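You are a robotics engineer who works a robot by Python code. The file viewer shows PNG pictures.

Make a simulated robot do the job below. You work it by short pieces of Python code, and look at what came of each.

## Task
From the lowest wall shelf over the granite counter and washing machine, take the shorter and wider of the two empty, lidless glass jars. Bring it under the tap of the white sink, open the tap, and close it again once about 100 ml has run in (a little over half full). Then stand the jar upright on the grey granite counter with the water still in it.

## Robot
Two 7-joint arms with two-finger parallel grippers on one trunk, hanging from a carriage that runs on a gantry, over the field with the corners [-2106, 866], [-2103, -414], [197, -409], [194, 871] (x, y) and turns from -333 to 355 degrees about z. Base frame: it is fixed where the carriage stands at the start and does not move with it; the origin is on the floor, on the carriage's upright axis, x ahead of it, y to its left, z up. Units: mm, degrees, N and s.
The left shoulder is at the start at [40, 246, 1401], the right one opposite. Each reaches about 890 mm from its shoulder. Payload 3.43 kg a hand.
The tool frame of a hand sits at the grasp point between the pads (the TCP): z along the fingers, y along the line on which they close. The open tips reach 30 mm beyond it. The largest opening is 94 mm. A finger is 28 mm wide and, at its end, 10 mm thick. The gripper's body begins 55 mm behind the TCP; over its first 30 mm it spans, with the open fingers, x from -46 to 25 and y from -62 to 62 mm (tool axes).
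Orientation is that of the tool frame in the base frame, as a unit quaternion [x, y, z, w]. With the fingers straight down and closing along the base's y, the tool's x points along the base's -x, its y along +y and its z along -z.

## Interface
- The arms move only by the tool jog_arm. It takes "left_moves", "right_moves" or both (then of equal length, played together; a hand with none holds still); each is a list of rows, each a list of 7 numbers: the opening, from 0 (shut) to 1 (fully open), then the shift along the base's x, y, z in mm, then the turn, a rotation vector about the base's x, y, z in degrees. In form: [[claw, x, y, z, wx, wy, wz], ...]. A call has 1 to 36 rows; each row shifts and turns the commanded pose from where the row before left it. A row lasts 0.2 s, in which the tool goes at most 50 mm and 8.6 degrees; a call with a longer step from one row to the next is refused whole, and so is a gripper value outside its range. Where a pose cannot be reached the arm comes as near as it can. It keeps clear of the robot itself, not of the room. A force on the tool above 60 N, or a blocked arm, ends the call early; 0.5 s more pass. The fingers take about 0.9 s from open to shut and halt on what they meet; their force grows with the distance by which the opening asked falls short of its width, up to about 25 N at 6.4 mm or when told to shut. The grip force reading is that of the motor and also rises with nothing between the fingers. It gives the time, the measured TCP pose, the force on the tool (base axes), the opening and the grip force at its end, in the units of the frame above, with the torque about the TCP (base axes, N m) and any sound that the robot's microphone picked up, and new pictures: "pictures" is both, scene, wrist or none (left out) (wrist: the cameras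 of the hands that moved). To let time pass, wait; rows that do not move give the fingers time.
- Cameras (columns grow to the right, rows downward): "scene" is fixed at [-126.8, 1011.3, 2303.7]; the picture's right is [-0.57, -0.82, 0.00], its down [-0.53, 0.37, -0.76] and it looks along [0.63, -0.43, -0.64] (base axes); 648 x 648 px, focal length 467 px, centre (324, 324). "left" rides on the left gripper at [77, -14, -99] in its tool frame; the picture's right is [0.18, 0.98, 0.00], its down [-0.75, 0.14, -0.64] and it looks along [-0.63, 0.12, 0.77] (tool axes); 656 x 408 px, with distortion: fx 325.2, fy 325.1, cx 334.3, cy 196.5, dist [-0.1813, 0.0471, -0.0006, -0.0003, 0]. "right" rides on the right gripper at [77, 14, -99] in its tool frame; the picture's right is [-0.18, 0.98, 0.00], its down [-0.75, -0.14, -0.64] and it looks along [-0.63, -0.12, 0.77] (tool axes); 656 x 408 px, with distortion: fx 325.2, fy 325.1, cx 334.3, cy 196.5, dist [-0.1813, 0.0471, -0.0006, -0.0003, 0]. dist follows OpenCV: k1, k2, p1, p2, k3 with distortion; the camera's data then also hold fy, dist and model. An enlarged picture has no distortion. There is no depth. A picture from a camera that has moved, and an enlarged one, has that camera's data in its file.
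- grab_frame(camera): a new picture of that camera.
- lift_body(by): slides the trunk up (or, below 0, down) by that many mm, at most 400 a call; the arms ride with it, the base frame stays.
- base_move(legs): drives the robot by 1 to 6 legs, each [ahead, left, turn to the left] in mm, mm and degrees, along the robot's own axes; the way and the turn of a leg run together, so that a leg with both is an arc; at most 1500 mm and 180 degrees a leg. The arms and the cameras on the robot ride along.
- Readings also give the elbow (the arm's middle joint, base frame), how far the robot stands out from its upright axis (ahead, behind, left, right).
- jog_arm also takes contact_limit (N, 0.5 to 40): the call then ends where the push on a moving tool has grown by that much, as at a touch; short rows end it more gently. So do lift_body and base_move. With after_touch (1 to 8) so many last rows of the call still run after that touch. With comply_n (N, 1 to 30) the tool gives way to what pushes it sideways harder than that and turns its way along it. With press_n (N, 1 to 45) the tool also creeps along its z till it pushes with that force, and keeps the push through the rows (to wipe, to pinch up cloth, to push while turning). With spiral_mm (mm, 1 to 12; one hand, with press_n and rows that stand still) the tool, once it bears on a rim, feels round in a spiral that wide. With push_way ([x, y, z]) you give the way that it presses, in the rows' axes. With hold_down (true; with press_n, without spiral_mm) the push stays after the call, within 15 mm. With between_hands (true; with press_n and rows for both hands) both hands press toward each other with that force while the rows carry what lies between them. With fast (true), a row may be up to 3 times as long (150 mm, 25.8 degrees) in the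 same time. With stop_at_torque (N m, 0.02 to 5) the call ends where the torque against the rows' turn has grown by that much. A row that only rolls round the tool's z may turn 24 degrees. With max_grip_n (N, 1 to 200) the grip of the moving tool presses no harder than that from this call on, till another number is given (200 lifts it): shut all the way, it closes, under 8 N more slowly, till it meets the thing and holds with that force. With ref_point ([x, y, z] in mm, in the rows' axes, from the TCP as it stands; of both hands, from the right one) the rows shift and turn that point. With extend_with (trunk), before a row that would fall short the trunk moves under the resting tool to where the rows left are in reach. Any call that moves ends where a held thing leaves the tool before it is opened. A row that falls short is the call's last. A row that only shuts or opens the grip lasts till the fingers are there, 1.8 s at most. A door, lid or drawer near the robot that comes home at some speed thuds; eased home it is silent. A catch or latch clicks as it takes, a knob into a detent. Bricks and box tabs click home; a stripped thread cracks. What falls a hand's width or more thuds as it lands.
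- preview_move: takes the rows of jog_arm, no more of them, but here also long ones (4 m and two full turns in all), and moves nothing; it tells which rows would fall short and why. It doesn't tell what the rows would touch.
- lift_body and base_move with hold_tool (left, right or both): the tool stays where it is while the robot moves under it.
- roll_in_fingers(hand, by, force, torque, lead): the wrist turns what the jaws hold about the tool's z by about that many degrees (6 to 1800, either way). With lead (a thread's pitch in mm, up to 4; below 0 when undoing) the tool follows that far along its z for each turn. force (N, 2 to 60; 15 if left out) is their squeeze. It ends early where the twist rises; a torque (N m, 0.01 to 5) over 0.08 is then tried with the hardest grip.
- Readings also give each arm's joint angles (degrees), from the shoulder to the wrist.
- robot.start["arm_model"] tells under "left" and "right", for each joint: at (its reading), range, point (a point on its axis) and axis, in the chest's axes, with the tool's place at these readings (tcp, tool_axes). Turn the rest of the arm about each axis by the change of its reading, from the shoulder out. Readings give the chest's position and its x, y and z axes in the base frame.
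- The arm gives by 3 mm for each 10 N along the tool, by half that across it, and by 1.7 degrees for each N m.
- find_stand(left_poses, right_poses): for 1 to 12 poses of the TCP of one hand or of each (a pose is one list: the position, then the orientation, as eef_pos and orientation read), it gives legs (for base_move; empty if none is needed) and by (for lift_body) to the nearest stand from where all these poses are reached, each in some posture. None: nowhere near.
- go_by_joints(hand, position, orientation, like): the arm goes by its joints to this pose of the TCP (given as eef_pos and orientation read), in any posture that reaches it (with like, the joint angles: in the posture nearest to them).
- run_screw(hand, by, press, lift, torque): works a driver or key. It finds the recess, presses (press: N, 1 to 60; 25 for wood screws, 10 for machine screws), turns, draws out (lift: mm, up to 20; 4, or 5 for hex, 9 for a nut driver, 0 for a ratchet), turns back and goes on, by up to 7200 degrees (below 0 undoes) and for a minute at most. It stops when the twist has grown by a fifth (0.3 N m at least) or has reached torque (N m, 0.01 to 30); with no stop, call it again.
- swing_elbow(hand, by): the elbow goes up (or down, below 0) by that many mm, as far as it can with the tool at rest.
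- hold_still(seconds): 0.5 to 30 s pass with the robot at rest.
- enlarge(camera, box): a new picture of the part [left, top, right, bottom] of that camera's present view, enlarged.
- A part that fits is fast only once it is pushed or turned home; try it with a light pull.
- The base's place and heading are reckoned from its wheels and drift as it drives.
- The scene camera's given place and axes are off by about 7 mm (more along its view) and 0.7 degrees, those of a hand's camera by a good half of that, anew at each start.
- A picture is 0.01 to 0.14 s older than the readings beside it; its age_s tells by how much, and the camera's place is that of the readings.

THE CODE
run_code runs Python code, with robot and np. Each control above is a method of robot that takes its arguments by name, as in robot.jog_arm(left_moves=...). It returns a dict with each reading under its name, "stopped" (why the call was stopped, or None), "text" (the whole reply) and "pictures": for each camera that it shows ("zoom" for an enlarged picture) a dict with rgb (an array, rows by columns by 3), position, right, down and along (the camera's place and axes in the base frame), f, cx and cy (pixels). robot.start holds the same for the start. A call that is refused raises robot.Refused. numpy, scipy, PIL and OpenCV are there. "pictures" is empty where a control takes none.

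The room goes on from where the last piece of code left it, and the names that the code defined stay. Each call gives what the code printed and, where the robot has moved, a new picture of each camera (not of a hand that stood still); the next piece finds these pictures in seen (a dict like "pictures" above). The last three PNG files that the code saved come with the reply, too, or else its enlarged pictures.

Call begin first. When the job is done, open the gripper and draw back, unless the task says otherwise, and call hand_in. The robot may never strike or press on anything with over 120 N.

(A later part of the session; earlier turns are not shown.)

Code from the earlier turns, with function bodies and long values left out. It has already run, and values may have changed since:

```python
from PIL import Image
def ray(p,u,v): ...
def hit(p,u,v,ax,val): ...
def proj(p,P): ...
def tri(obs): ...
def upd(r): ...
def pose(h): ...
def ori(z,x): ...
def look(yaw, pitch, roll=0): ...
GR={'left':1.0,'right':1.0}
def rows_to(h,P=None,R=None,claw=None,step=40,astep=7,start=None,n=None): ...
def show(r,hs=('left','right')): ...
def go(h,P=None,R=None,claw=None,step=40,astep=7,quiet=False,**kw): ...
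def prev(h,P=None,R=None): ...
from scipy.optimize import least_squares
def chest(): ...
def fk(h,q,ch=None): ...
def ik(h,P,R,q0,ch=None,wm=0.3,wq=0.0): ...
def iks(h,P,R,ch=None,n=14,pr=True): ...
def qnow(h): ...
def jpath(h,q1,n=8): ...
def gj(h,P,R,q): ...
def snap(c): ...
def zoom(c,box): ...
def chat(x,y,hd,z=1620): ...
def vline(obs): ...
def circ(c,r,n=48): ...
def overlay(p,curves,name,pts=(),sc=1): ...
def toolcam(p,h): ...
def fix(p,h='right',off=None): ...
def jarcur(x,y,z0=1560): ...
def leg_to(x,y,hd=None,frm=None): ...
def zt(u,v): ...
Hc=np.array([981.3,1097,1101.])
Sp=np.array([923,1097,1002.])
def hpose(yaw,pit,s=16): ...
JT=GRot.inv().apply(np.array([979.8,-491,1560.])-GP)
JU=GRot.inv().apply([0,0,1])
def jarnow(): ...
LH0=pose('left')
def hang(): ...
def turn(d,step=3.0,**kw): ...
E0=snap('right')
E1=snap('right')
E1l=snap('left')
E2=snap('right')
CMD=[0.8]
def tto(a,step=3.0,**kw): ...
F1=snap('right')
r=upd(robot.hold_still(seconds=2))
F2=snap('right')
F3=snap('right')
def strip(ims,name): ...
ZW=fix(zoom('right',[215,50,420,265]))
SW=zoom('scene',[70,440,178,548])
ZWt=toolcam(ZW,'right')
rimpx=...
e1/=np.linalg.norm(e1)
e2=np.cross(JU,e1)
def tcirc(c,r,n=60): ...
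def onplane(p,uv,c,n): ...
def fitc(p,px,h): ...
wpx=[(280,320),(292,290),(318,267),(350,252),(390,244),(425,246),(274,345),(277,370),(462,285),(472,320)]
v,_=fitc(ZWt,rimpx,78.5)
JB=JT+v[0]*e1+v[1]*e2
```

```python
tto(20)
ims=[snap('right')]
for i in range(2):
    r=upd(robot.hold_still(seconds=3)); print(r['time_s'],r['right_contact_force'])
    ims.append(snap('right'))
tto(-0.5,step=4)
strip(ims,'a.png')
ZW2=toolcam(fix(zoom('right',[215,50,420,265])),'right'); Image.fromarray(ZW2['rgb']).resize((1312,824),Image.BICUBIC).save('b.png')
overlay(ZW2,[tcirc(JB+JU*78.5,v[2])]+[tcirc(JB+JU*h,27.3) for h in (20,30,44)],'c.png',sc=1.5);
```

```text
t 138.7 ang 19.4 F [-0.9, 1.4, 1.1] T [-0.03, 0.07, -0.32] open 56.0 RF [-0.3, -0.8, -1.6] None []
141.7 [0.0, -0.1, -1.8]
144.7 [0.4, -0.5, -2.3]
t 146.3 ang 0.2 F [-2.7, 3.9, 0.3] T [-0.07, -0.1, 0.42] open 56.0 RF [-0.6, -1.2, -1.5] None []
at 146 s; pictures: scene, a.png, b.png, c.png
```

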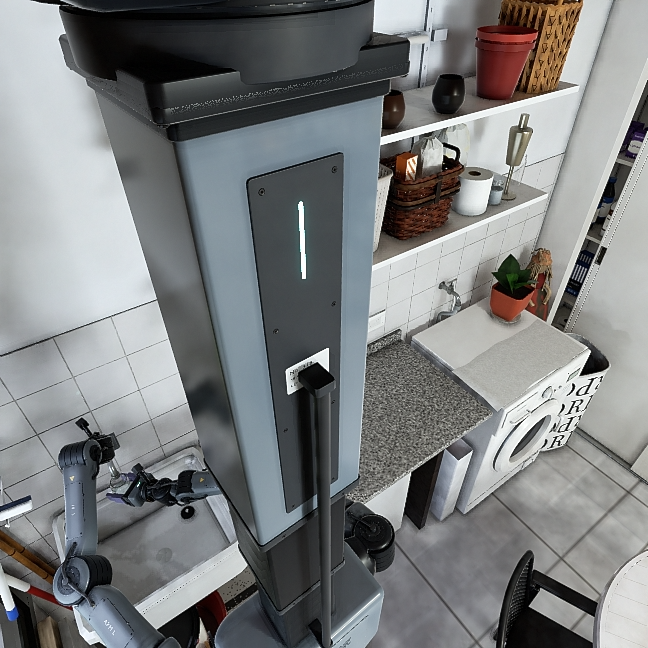

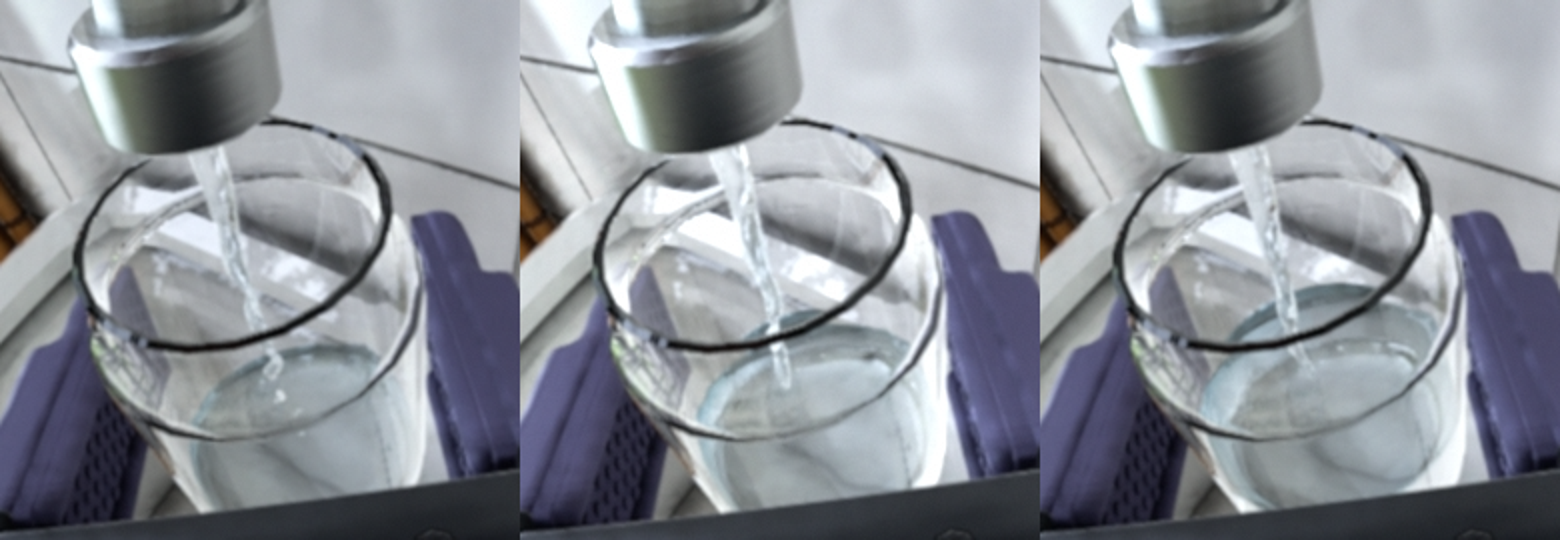

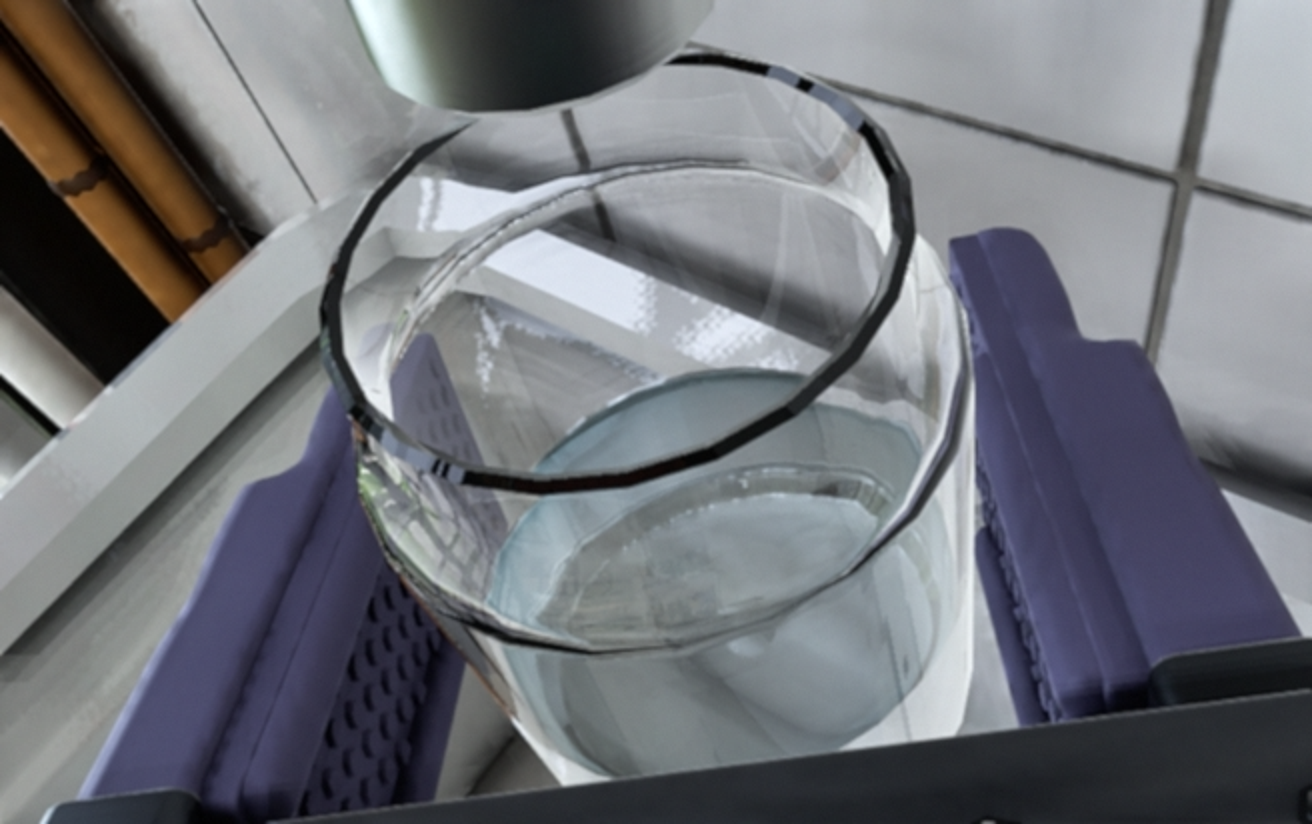

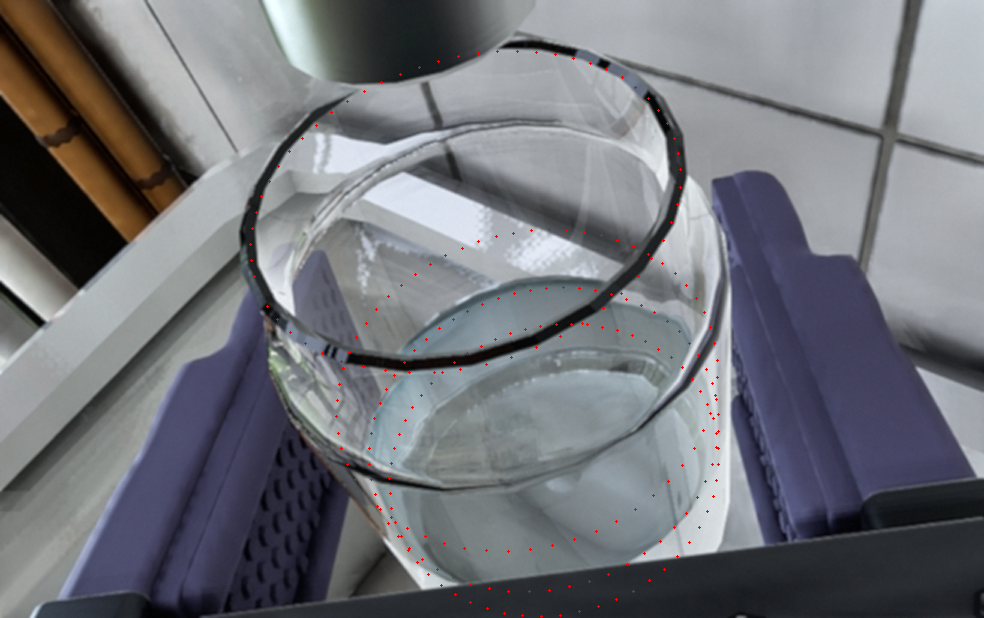

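```python
def samecam(z):
    q=dict(ZWt); q['rgb']=z['rgb']; return q
def fitlevel(px,sc=2):
    px=[((a+.5)/sc-.5,(b+.5)/sc-.5) for a,b in px]
    def f(w):
        c=JB+JU*w[0]+e2*w[2]; return np.array([np.linalg.norm(onplane(ZWt,uv,c,JU)-c)-w[1] for uv in px])
    s=least_squares(f,[30,27,0]); return s.x,np.abs(s.fun).max()
w,err=fitlevel([(492,590),(505,545),(540,466),(590,415),(660,380),(730,368),(790,374),(880,412),(920,440),(948,580),(935,660),(905,705),(850,745),(600,770),(560,745),(520,690)])
print(np.round(w,2).tolist(),err)
overlay(samecam(ZW2),[tcirc(JB+JU*78.5,v[2]),tcirc(JB+JU*w[0]+e2*w[2],w[1]),tcirc(JB+JU*62,29.5),tcirc(JB+JU*20,29.5)],'c.png',sc=2);
r=upd(robot.hold_still(seconds=20)); print(r['right_contact_force'],r['right_wrist_torque'])
```

```text
[30.19, 27.9, -0.56] 1.4972941202166048
[0.0, -0.3, -2.1] [0.01, 0.03, -0.01]
at 166 s; pictures: scene, c.png
```

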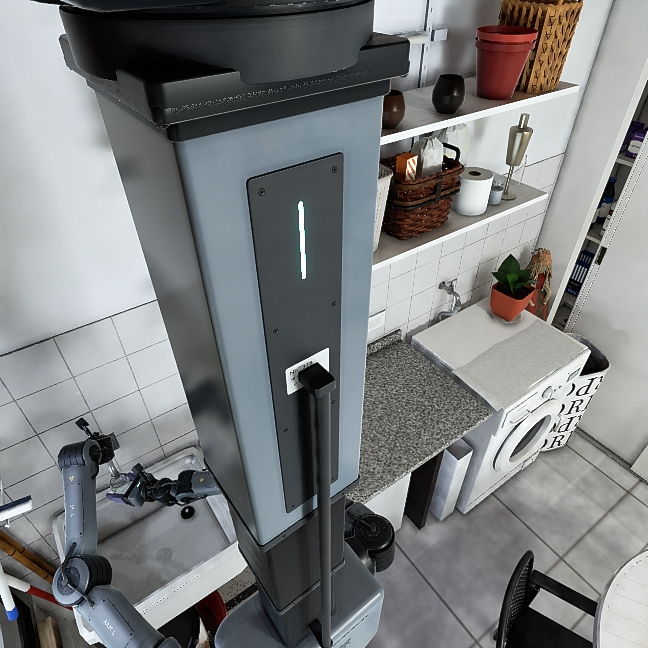

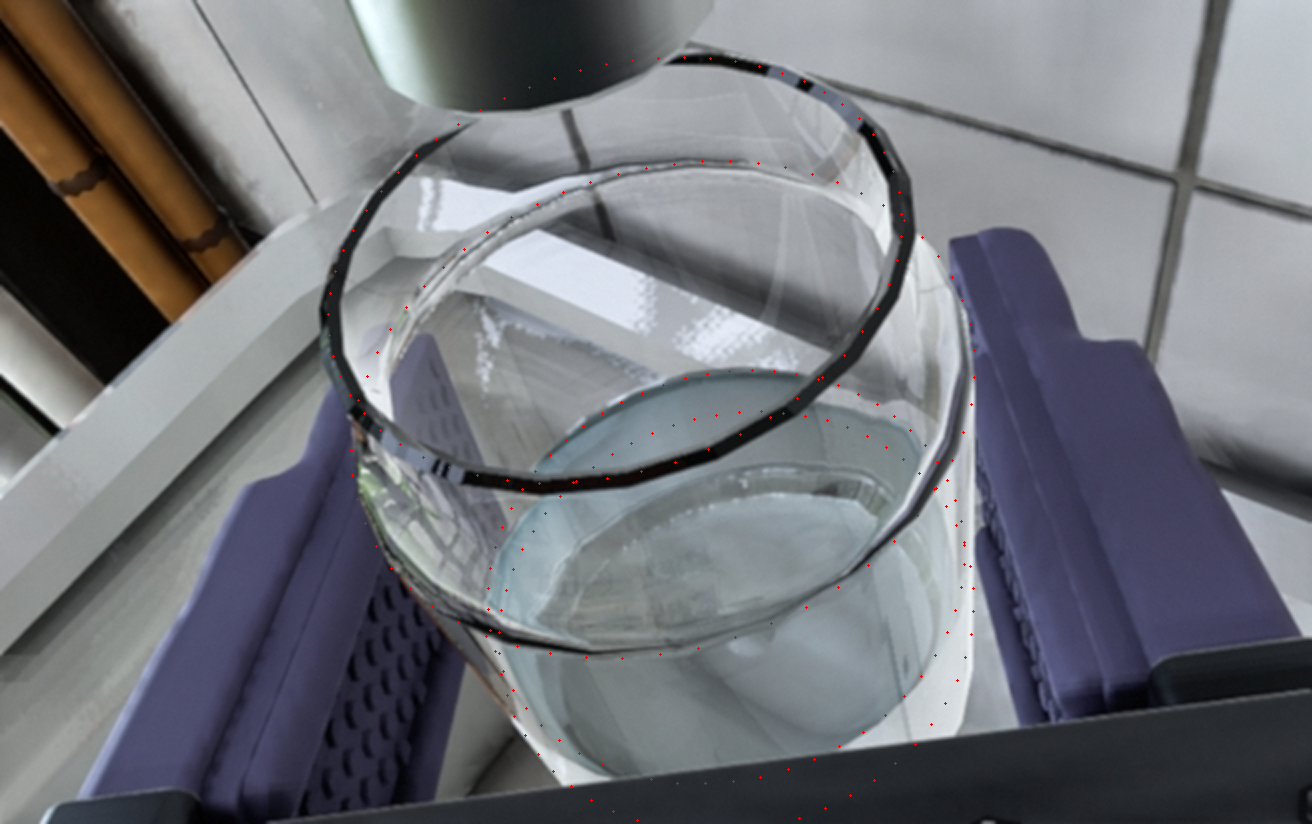

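```python
tto(20)
r=upd(robot.hold_still(seconds=2.3)); print(r['time_s'],r['right_contact_force'])
tto(-0.5,step=4)
r=upd(robot.hold_still(seconds=20)); print(r['right_contact_force'],r['right_wrist_torque'])
ZW3=samecam(zoom('right',[215,50,420,265])); Image.fromarray(ZW3['rgb']).resize((1312,824),Image.BICUBIC).save('a.png')
overlay(ZW3,[tcirc(JB+JU*78.5,v[2]),tcirc(JB+JU*42-e2*0.5,27.9)],'b.png',sc=2);
SW=zoom('scene',[70,440,178,548]); Image.fromarray(SW['rgb'][150:400,180:430]).resize((750,750),Image.BICUBIC).save('c.png')
```

```text
t 167.9 ang 19.1 F [-2.4, 1.4, 0.6] T [0.05, -0.01, -0.2] open 56.0 RF [-0.1, 0.4, -2.3] None []
170.2 [0.9, -0.4, -2.2]
t 171.7 ang 0.3 F [-1.1, 0.7, 0.1] T [-0.02, -0.11, 0.37] open 56.0 RF [0.2, 0.0, -1.8] None []
[0.0, 0.0, -1.4] [-0.01, -0.01, -0.03]
at 192 s; pictures: scene, a.png, b.png, c.png
```

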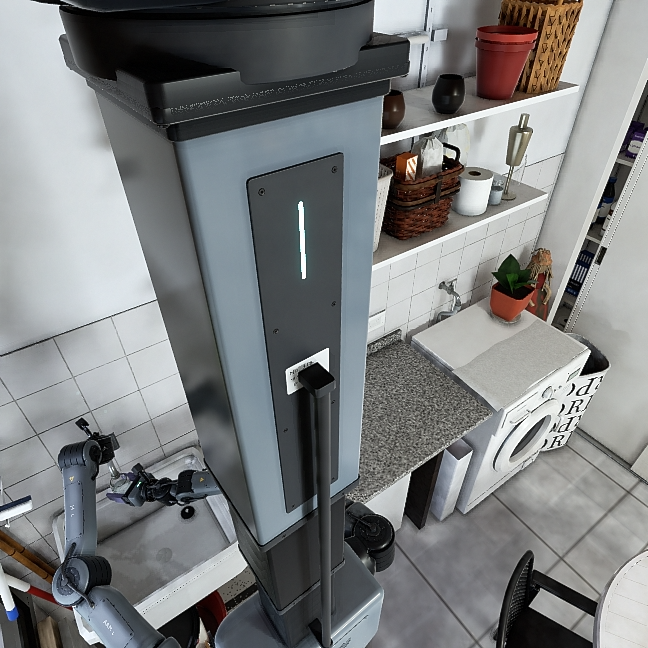

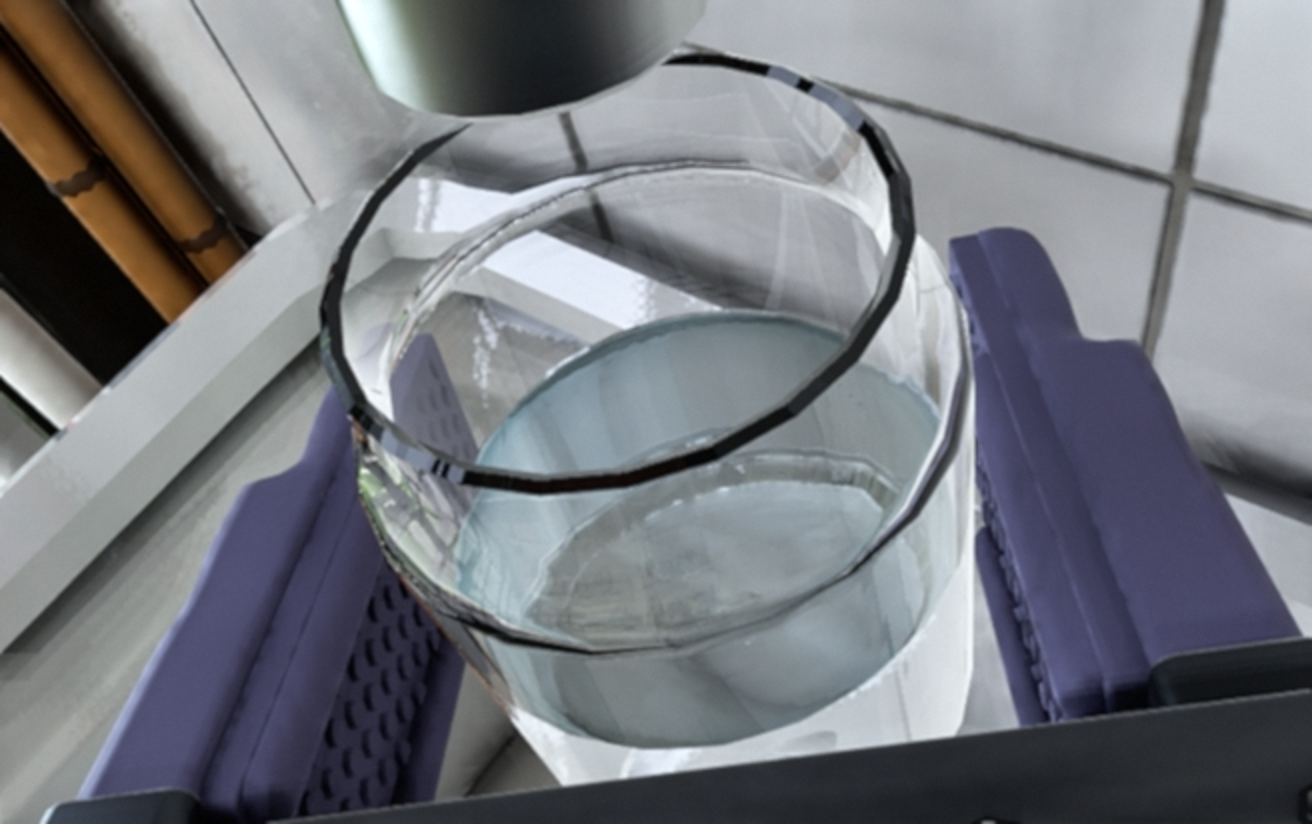

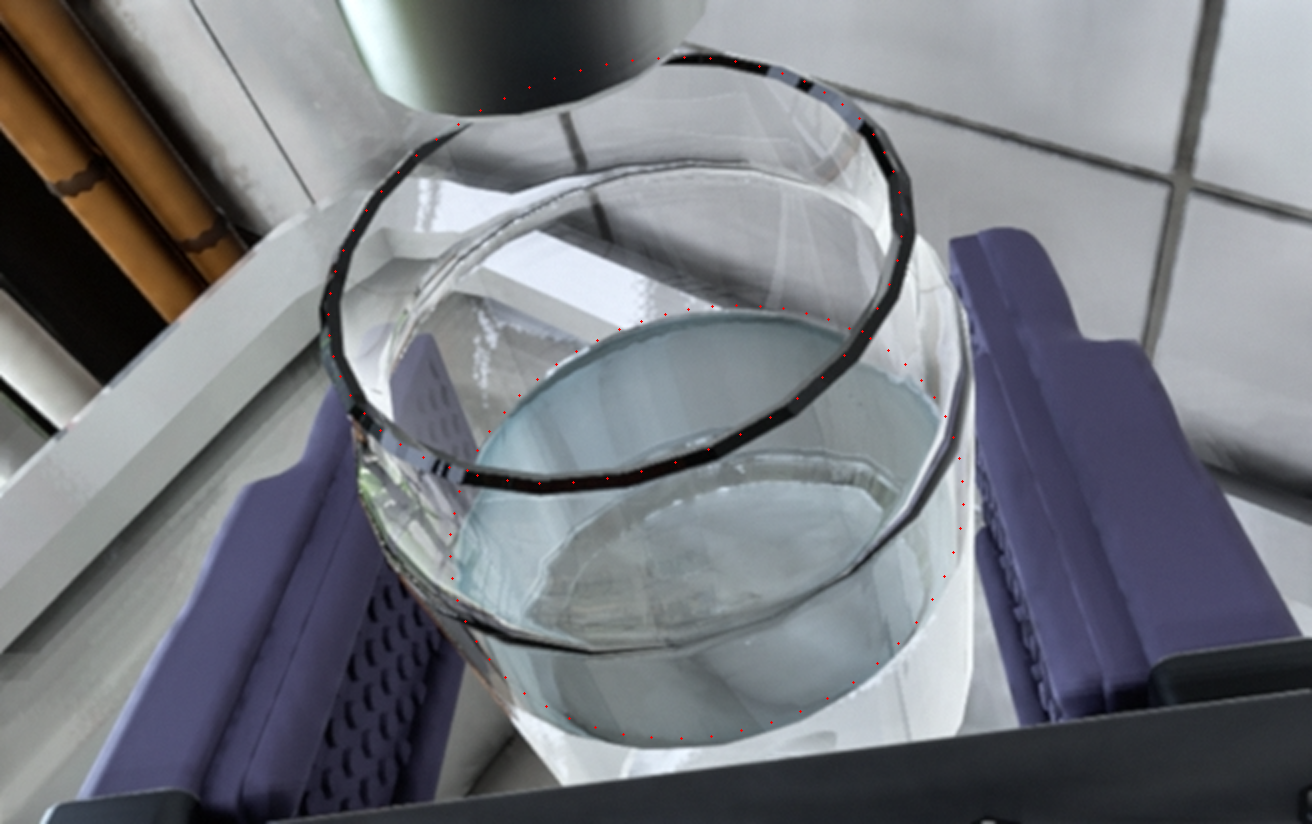

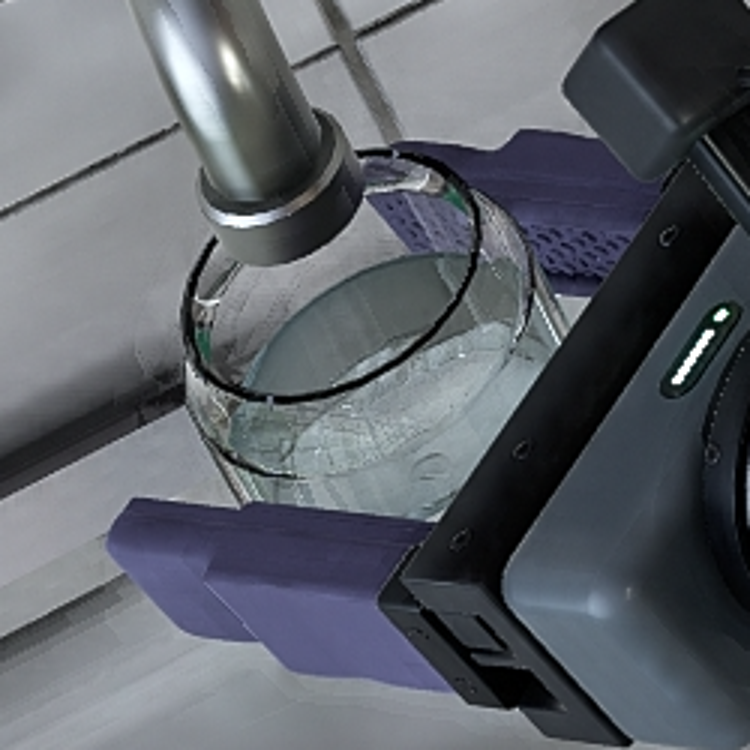

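```python
turn(-2.0,step=0.5,stop_at_torque=0.3)
turn(1.2,step=0.6)
r=upd(robot.jog_arm(left_moves=[[0.62,0,0,0,0,0,0],[0.7,0,0,0,0,0,0],[0.82,0,0,0,0,0,0],[0.82,0,0,0,0,0,0]])); GR['left']=0.82; show(r,('left',))
VLc=fix(snap('left'),'left')
overlay(VLc,[],'a.png',pts=[Hc+[0,28.4,0],Hc-[0,28.4,0]],sc=1.5)
C1=hpose(0,45,s=90); C2=(np.array([800,1180,1100.]),look(-25,20)); C3=(np.array([790,1190,965.]),look(-35,-5))
rows=rows_to('left',*C1)+rows_to('left',*C2,start=C1)+rows_to('left',*C3,start=C2)
print(len(rows),robot.preview_move(left_moves=rows)['text'])
iks('left',*C3,n=8);
```

```text
t 192.5 ang -0.1 F [-0.3, 1.3, 0.5] T [0.06, -0.06, 0.06] open 56.0 RF [0.1, 0.0, -1.0] stopped in row 3 (left hand): the torque grew by the amount asked; the commanded pose is now the measured one []
t 193.1 ang 0.3 F [0.9, 0.9, 0.0] T [0.02, -0.08, -0.36] open 56.0 RF [-0.7, 0.1, -1.2] None []
t 194.7 stopped: None base [195.8, 868.0, 1.9] chest [192.8, 866.9, 1168.3]
  left [972.1, 1096.9, 1109.7] z [0.703, 0.012, -0.711] x [0.711, 0.013, 0.703] F [-0.8, -0.2, 0.4] T [0.0, 0.0, 0.03] open 76.6 grip 0.1
    q [92.7, 20.8, -63.6, 50.6, -68.2, -33.1, -77.1] elbow [547.5, 1221.8, 1199.1]
  > left joints allow a turn about the tool's z of: [140.0, -360.0]
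12 every row is in reach
  q [  53.2   69.6  -84.6   98.    29.1   14.1 -105.2] margin 46 elbow [ 331.9 1425.3 1082.4] wrist [ 634.9 1298.6  948.4]
  q [  40.3   68.5  -67.3   98.5   22.3   15.5 -109. ] margin 45 elbow [ 318.8 1423.  1061.1] wrist [ 635.  1298.6  948.4]
at 195 s; pictures: scene, left, a.png
```

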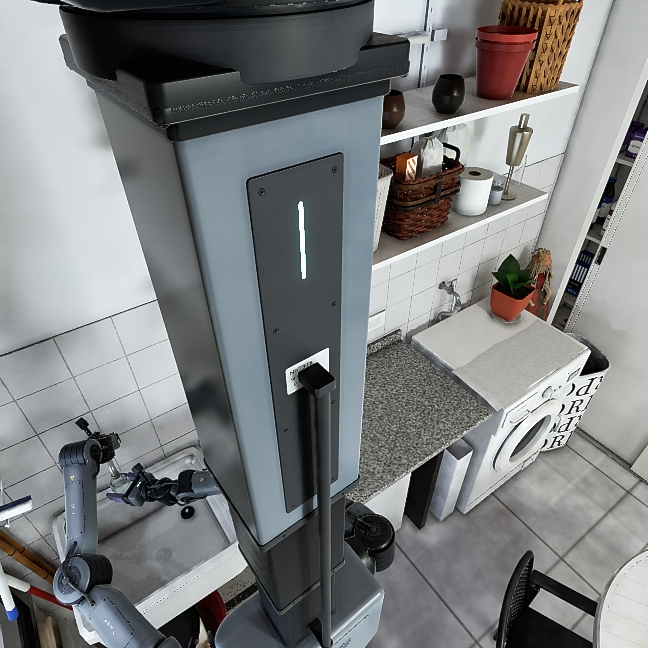

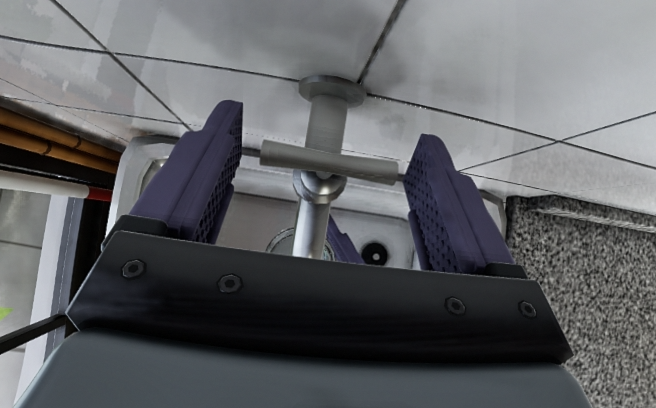

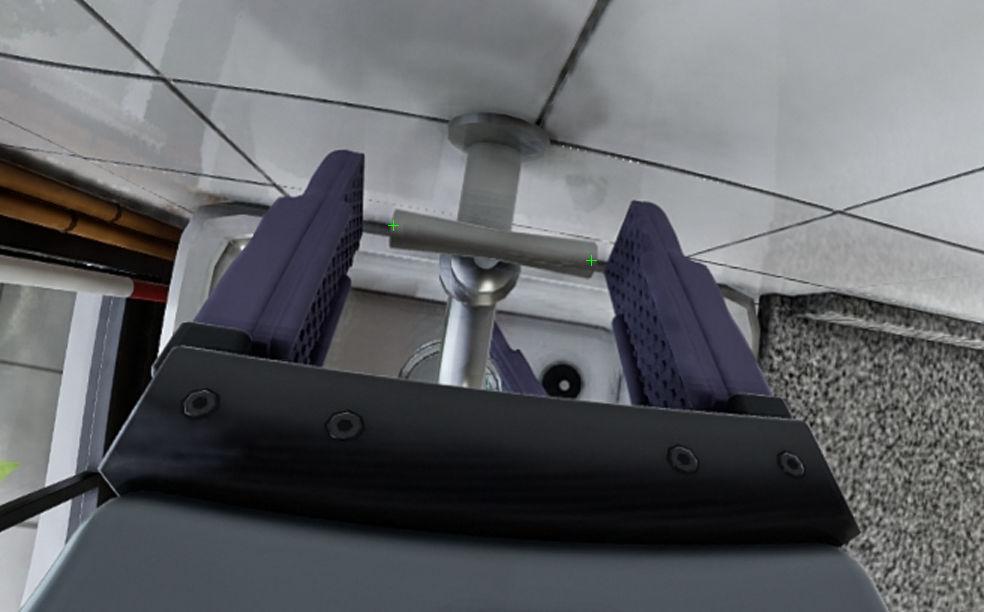

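```python
go('left',*hpose(0,45,s=110),step=12,quiet=True)
prev('left',[740,1170,1200],look(-10,25))
go('left',[740,1170,1200],look(-10,25),step=20,astep=4)
E5=snap('right'); Image.fromarray(E5['rgb']).save('a.png')
D1=(np.array([865,1050,945.]),look(38,18)); D2=(np.array([780,860,1000.]),look(33,18)); D3=(np.array([760,590,960.]),look(20,18)); D4=(np.array([760,590,870.]),look(20,18))
rows=rows_to('right',*D1)+rows_to('right',*D2,start=D1)+rows_to('right',*D3,start=D2)+rows_to('right',*D4,start=D3)
print(len(rows),robot.preview_move(right_moves=rows)['text'])
def smooth(h,P,R,n):
    p0,r0=pose(h); d=np.array(P,float)-p0; w=np.degrees((R*r0.inv()).as_rotvec())
    s=np.diff(0.5-0.5*np.cos(np.linspace(0,np.pi,n+1)))
    r=upd(robot.jog_arm(**{h+'_moves':[[GR[h],*map(float,d*k),*map(float,w*k)] for k in s]})); show(r,(h,)); return r
smooth('right',*D1,10)
smooth('right',*D2,18)
```

```text
every row is in reach
t 199.6 stopped: None base [195.8, 868.0, 1.9] chest [194.3, 866.2, 1162.7]
  left [739.5, 1170.8, 1202.2] z [0.896, -0.152, -0.417] x [0.412, -0.068, 0.909] F [-0.7, -0.6, 0.4] T [0.03, 0.01, 0.0] open 76.6 grip 0.1
    q [102.4, 70.4, -70.1, 123.2, -63.8, -21.7, -53.5] elbow [348.4, 1425.5, 1205.7]
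  > left joints allow a turn about the tool's z of: [120.0, -220.0]
18 every row is in reach
t 201.8 stopped: None base [195.8, 868.0, 1.9] chest [193.9, 866.5, 1162.7]
  right [863.9, 1049.8, 943.6] z [0.749, 0.583, -0.315] x [0.248, 0.194, 0.949] F [-0.3, 0.5, -2.3] T [0.0, -0.02, 0.01] open 63.9 grip 19.8
    q [86.5, 5.5, -110.2, 74.0, -2.2, -30.9, -75.9] elbow [581.2, 632.6, 1134.2]
  > right joints allow a turn about the tool's z of: [210.0, -140.0]
t 205.8 stopped: None base [195.8, 868.0, 1.9] chest [193.7, 866.6, 1160.1]
  right [779.4, 859.5, 1000.9] z [0.796, 0.523, -0.303] x [0.257, 0.161, 0.953] F [-0.7, -0.2, -2.1] T [0.0, -0.01, 0.02] open 63.9 grip 19.0
    q [97.3, 40.1, -114.0, 116.6, -1.0, -42.3, -78.0] elbow [526.1, 433.5, 1185.1]
  > right joints allow a turn about the tool's z of: [330.0, -110.0]
at 206 s; pictures: scene, right, left, a.png
```

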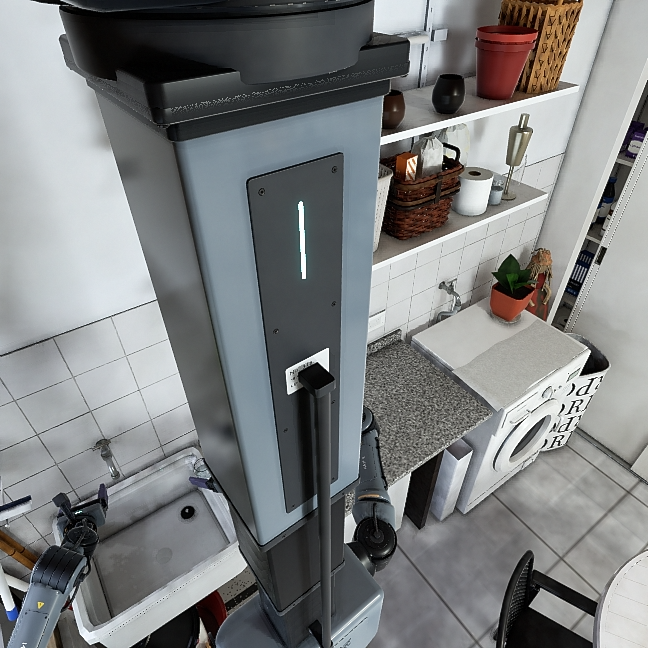

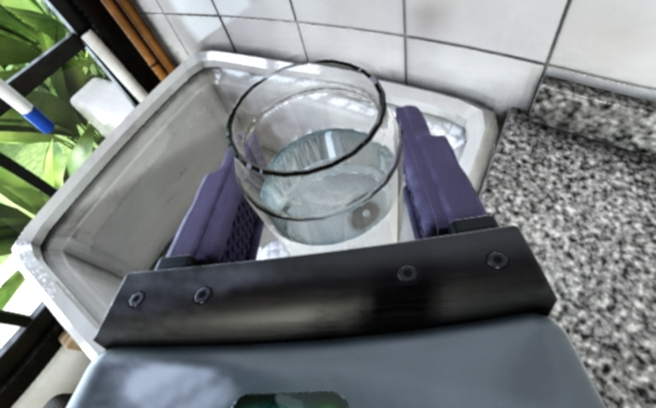

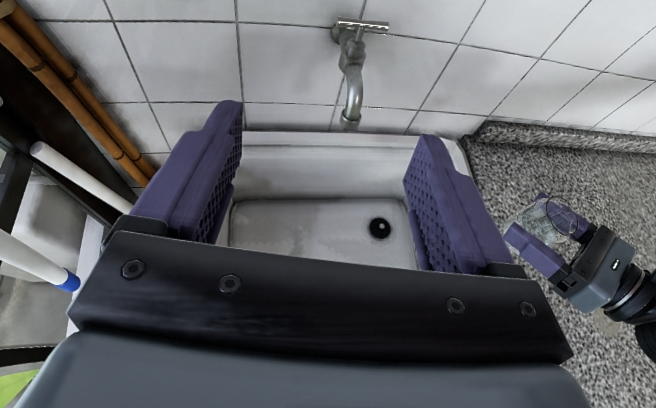

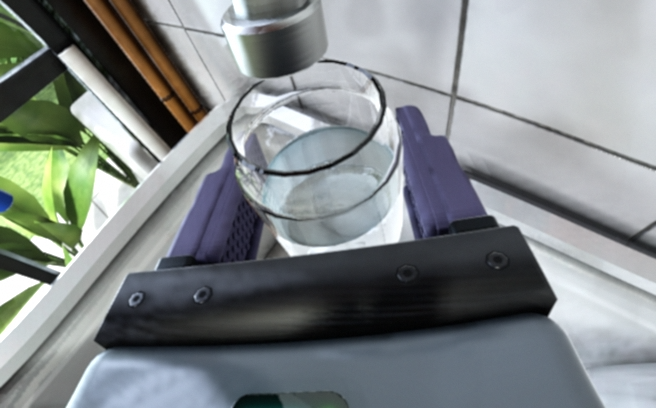

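```python
r=upd(robot.hold_still(seconds=2))
ZS=fix(zoom('left',[495,175,605,285]),'left'); Image.fromarray(ZS['rgb']).resize((1312,824),Image.BICUBIC).save('a.png')
P,R=pose('right')
def wc(h,rr): return R.apply(tcirc(JB+JU*h,rr))+P
overlay(ZS,[wc(78.5,23.9),wc(41,27.8),wc(1,28)],'b.png',sc=2)
ZT=zoom('left',[300,5,410,170]); Image.fromarray(ZT['rgb']).save('c.png')
```

```text
at 208 s; pictures: scene, a.png, b.png, c.png
```

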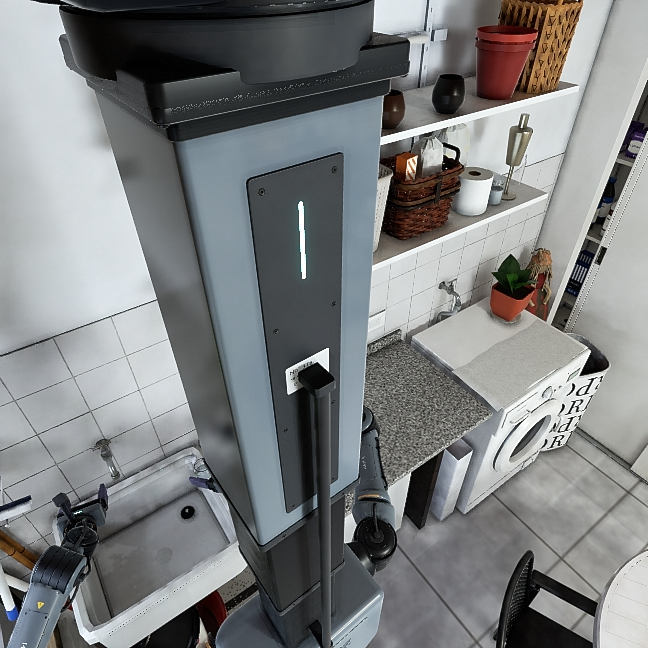

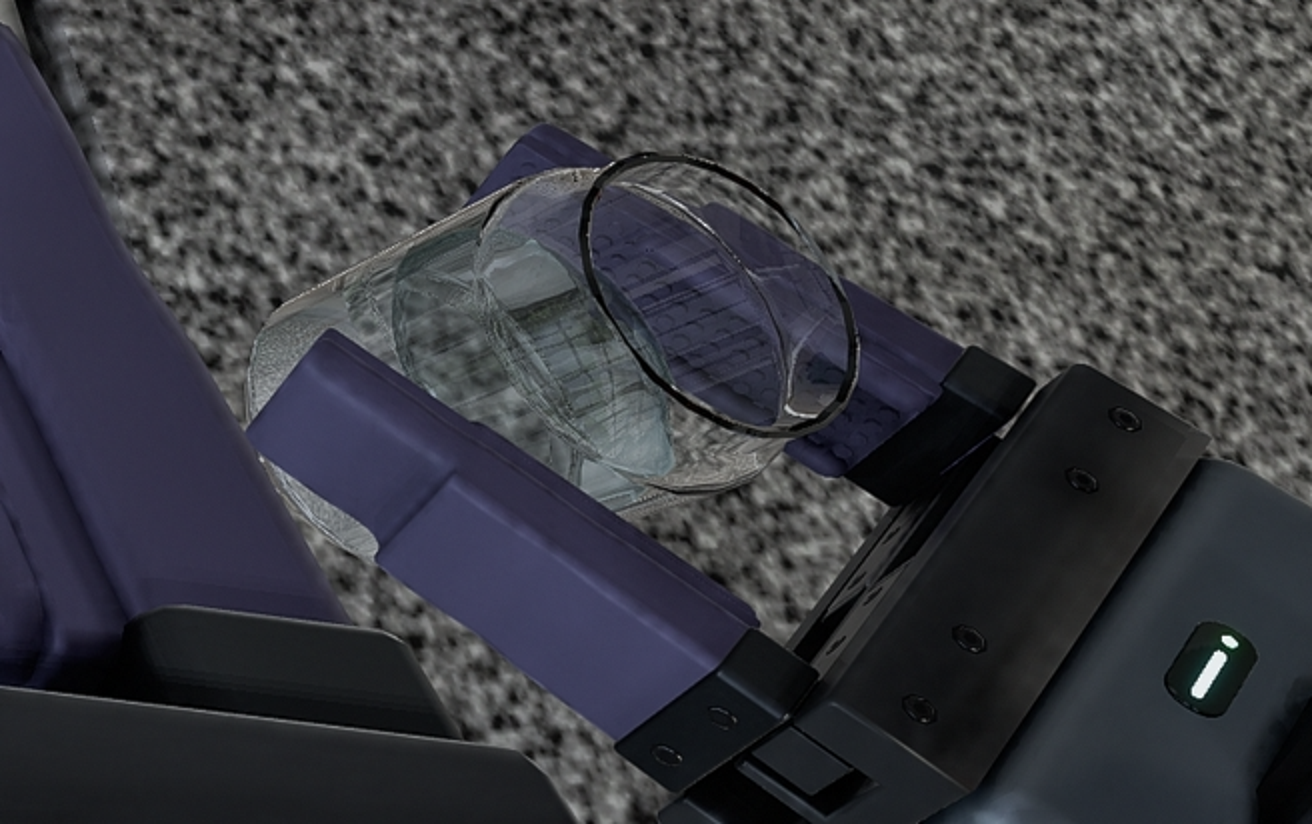

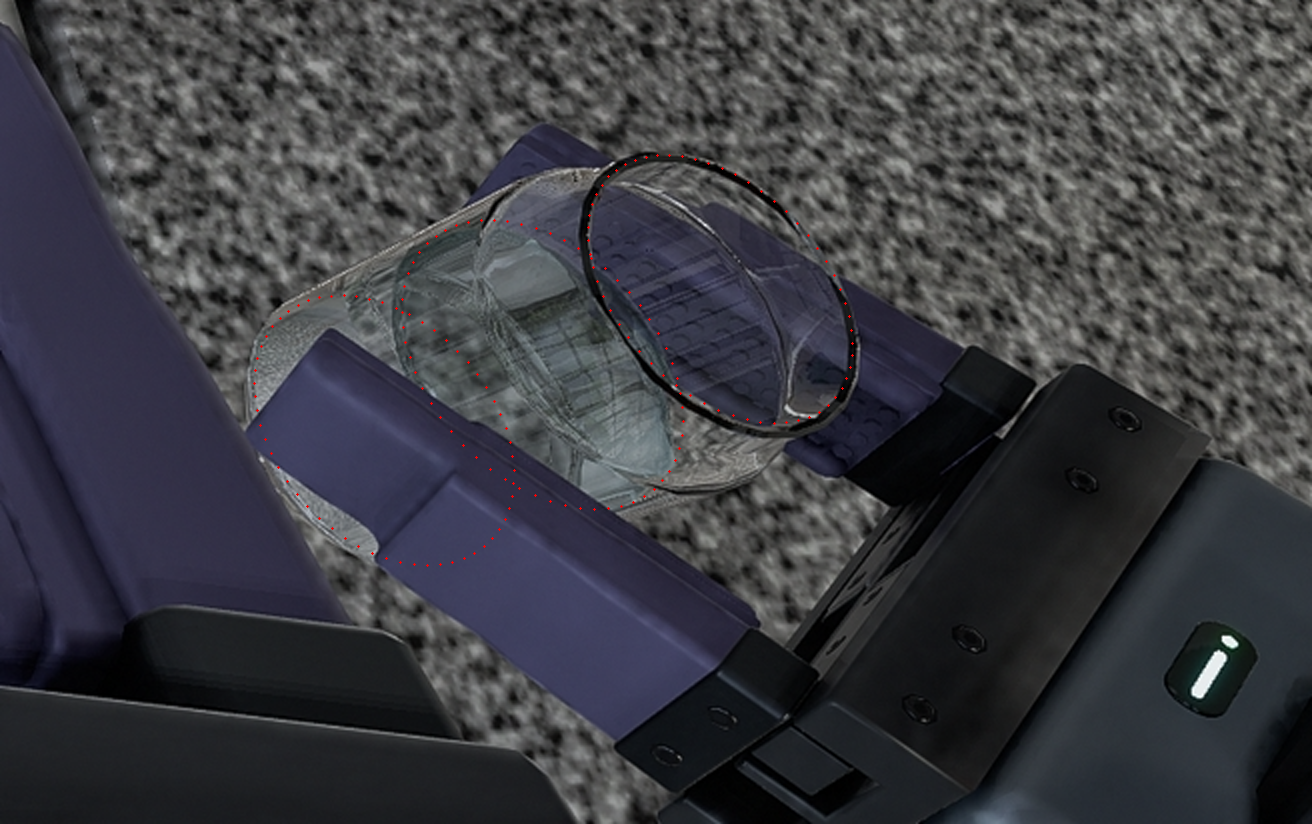

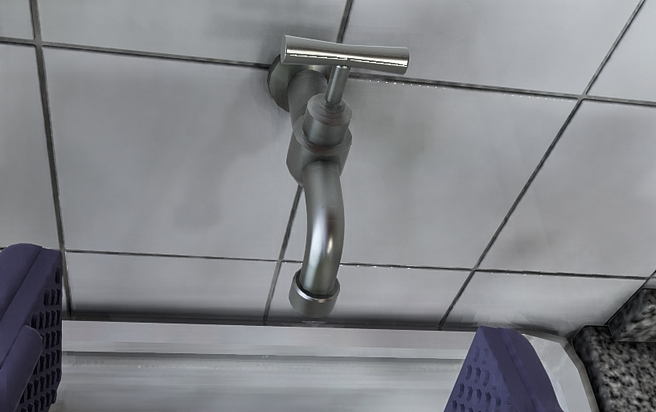

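```python
ZSt=toolcam(ZS,'right')
def px2(px,sc=2): return [((a+.5)/sc-.5,(b+.5)/sc-.5) for a,b in px]
rim2=px2([(585,235),(600,180),(650,156),(720,170),(790,218),(845,295),(856,350),(840,405),(780,432),(700,405),(630,340),(595,285)])
print('rim',[np.round(x,2).tolist() for x in fitc(ZSt,rim2,78.5)], v)
wp=px2([(392,310),(398,275),(415,247),(445,231),(400,355),(412,380),(540,243),(615,295),(640,325),(662,375),(674,430),(672,465)])
for h in (37,39,41): print(h,[np.round(x,2).tolist() for x in fitc(ZSt,wp,h)])
w3,err=fitlevel([(457,560),(480,445),(530,390),(600,342),(680,315),(750,311),(830,327),(900,383),(935,420),(925,610),(880,670),(800,720),(700,745),(620,742),(560,725),(510,680)])
print('right cam',np.round(w3,2).tolist(),err)
```

```text
rim [[0.64, -0.04, 24.36], 0.79] [ 1.1 -0.5 23.9]
37 [[0.18, -2.04, 28.01], 1.1]
39 [[0.82, 0.09, 27.83], 1.09]
41 [[1.46, 2.22, 27.65], 1.08]
right cam [40.77, 28.0, 0.04] 1.111521801691488
at 208 s; pictures: none, as the robot has not moved
```

```python
smooth('right',*D1,18)
smooth('right',np.array([921.3,1095,945.]),look(38,18),10)
prev('left',*hpose(0,45,s=100))
go('left',*hpose(0,45,s=100),step=20,astep=4,quiet=True)
go('left',*hpose(0,45,s=70),step=10,quiet=True)
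VL8=fix(snap('left'),'left')
overlay(VL8,[circ(Sp,10.5)],'a.png',pts=[Hc+[0,28.4,0],Hc-[0,28.4,0]],sc=1.5)
go('left',*hpose(0,45,s=12),step=5,contact_limit=3)
```

```text
t 211.7 stopped: None base [195.8, 868.0, 1.9] chest [193.7, 866.4, 1163.2]
  right [865.8, 1051.1, 943.5] z [0.751, 0.58, -0.315] x [0.248, 0.195, 0.949] F [-0.4, -0.1, -1.2] T [0.02, -0.01, 0.0] open 63.9 grip 19.1
    q [86.1, 5.5, -109.6, 73.6, -2.3, -31.0, -76.5] elbow [580.1, 631.8, 1131.8]
  > right joints allow a turn about the tool's z of: [210.0, -140.0]
t 214.0 stopped: None base [195.8, 868.0, 1.9] chest [193.6, 866.3, 1163.2]
  right [919.5, 1095.1, 944.1] z [0.75, 0.586, -0.306] x [0.241, 0.188, 0.952] F [-0.5, -0.1, -1.2] T [0.0, -0.03, -0.01] open 63.9 grip 19.9
    q [82.9, -7.9, -108.1, 47.8, -3.6, -18.7, -77.0] elbow [567.6, 708.7, 1112.5]
  > right joints allow a turn about the tool's z of: [180.0, -140.0]
every row is in reach
t 220.2 stopped: None base [195.8, 868.0, 1.9] chest [193.1, 867.5, 1161.8]
  left [973.4, 1096.8, 1109.2] z [0.709, -0.001, -0.705] x [0.705, 0.003, 0.709] F [0.1, 0.2, 0.1] T [-0.01, 0.02, -0.02] open 76.6 grip 0.0
    q [102.8, 22.2, -87.1, 52.9, -62.9, -15.9, -65.8] elbow [538.7, 1225.0, 1236.0]
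  > left joints allow a turn about the tool's z of: [140.0, -360.0]
at 220 s; pictures: scene, right, left, a.png
```

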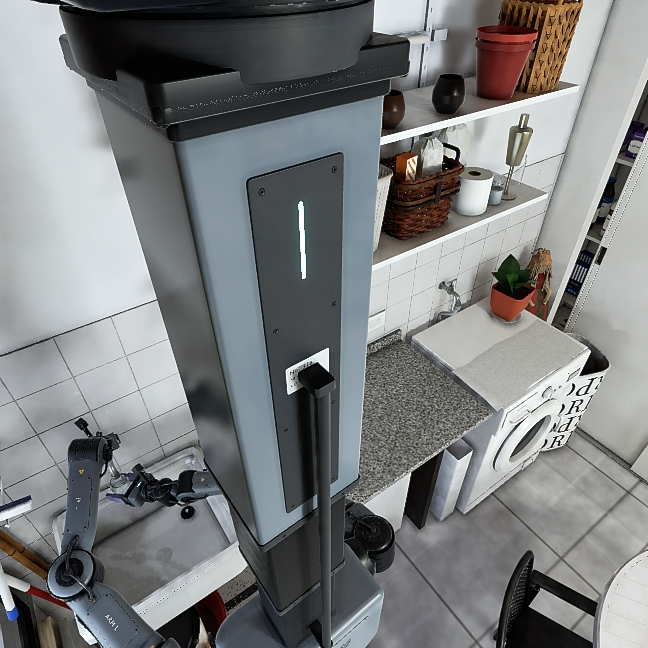

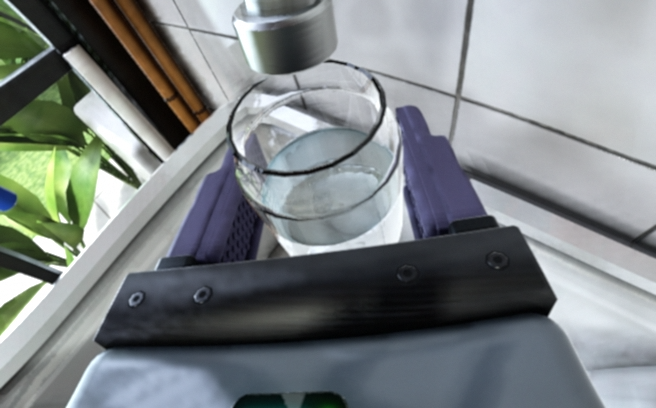

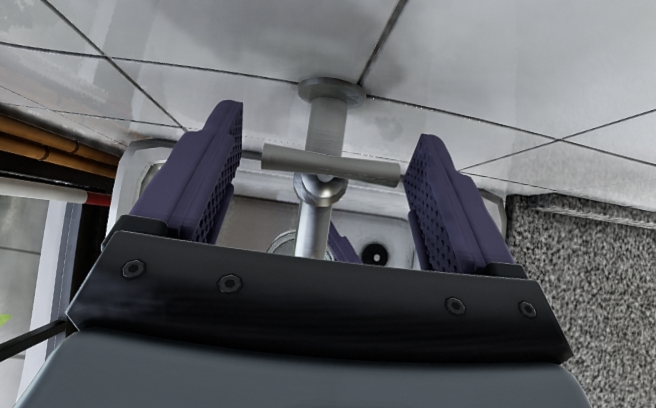

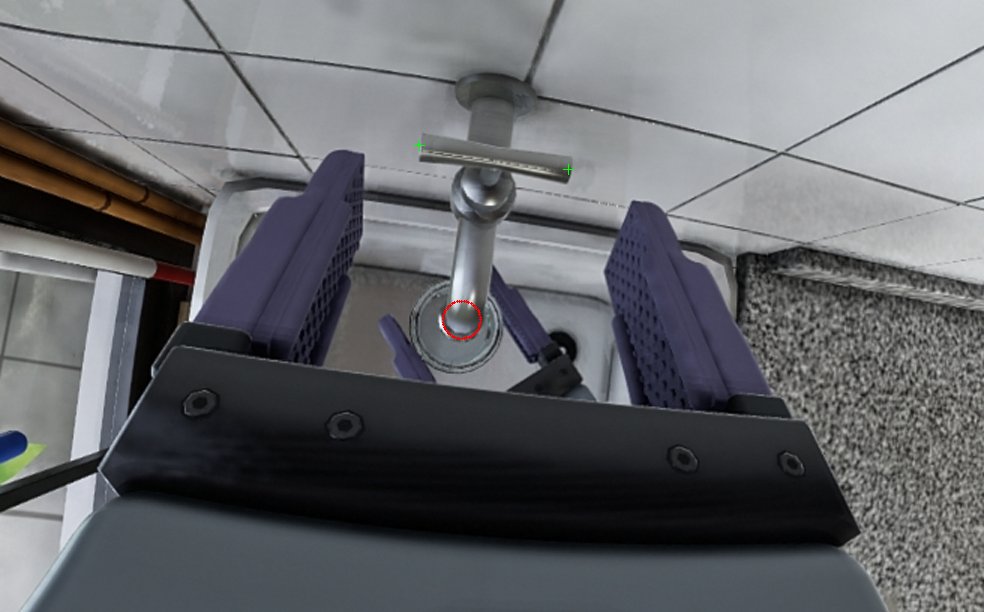

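```python
r=upd(robot.jog_arm(left_moves=[[0.82,0,0,0,0,0,0],[0.74,0,0,0,0,0,0],[0.68,0,0,0,0,0,0],[0.62,0,0,0,0,0,0],[0.55,0,0,0,0,0,0],[0,0,0,0,0,0,0],[0,0,0,0,0,0,0]],max_grip_n=25)); GR['left']=0.0
show(r,('left',))
LH0=pose('left'); CMD[0]=0
tto(20)
E6=snap('right')
tto(-0.5,step=4)
r=upd(robot.hold_still(seconds=3))
ZW4=samecam(zoom('right',[215,50,420,265])); Image.fromarray(ZW4['rgb']).resize((1312,824),Image.BICUBIC).save('a.png')
overlay(ZW4,[tcirc(JB+JU*78.5,v[2]),tcirc(JB+JU*44,28)],'b.png',sc=2);
Image.fromarray(E6['rgb']).save('c.png')
```

```text
t 222.3 stopped: None base [195.8, 868.0, 1.9] chest [193.0, 867.3, 1161.8]
  left [973.4, 1096.4, 1109.9] z [0.709, -0.001, -0.705] x [0.705, 0.003, 0.709] F [-0.9, -1.4, 1.1] T [0.08, -0.05, 0.15] open 56.0 grip 25.2
    q [102.8, 22.2, -87.1, 53.0, -63.0, -15.9, -65.7] elbow [538.7, 1225.0, 1236.0]
  > left joints allow a turn about the tool's z of: [140.0, -360.0]
t 224.0 ang 19.3 F [-2.0, -3.3, 1.3] T [0.09, -0.02, -0.43] open 56.2 RF [0.8, 0.8, -2.2] None []
t 225.4 ang 0.5 F [-3.5, -4.5, 0.7] T [-0.01, 0.0, 0.33] open 56.2 RF [-0.6, 0.9, -1.7] None []
at 228 s; pictures: scene, left, a.png, b.png, c.png
```

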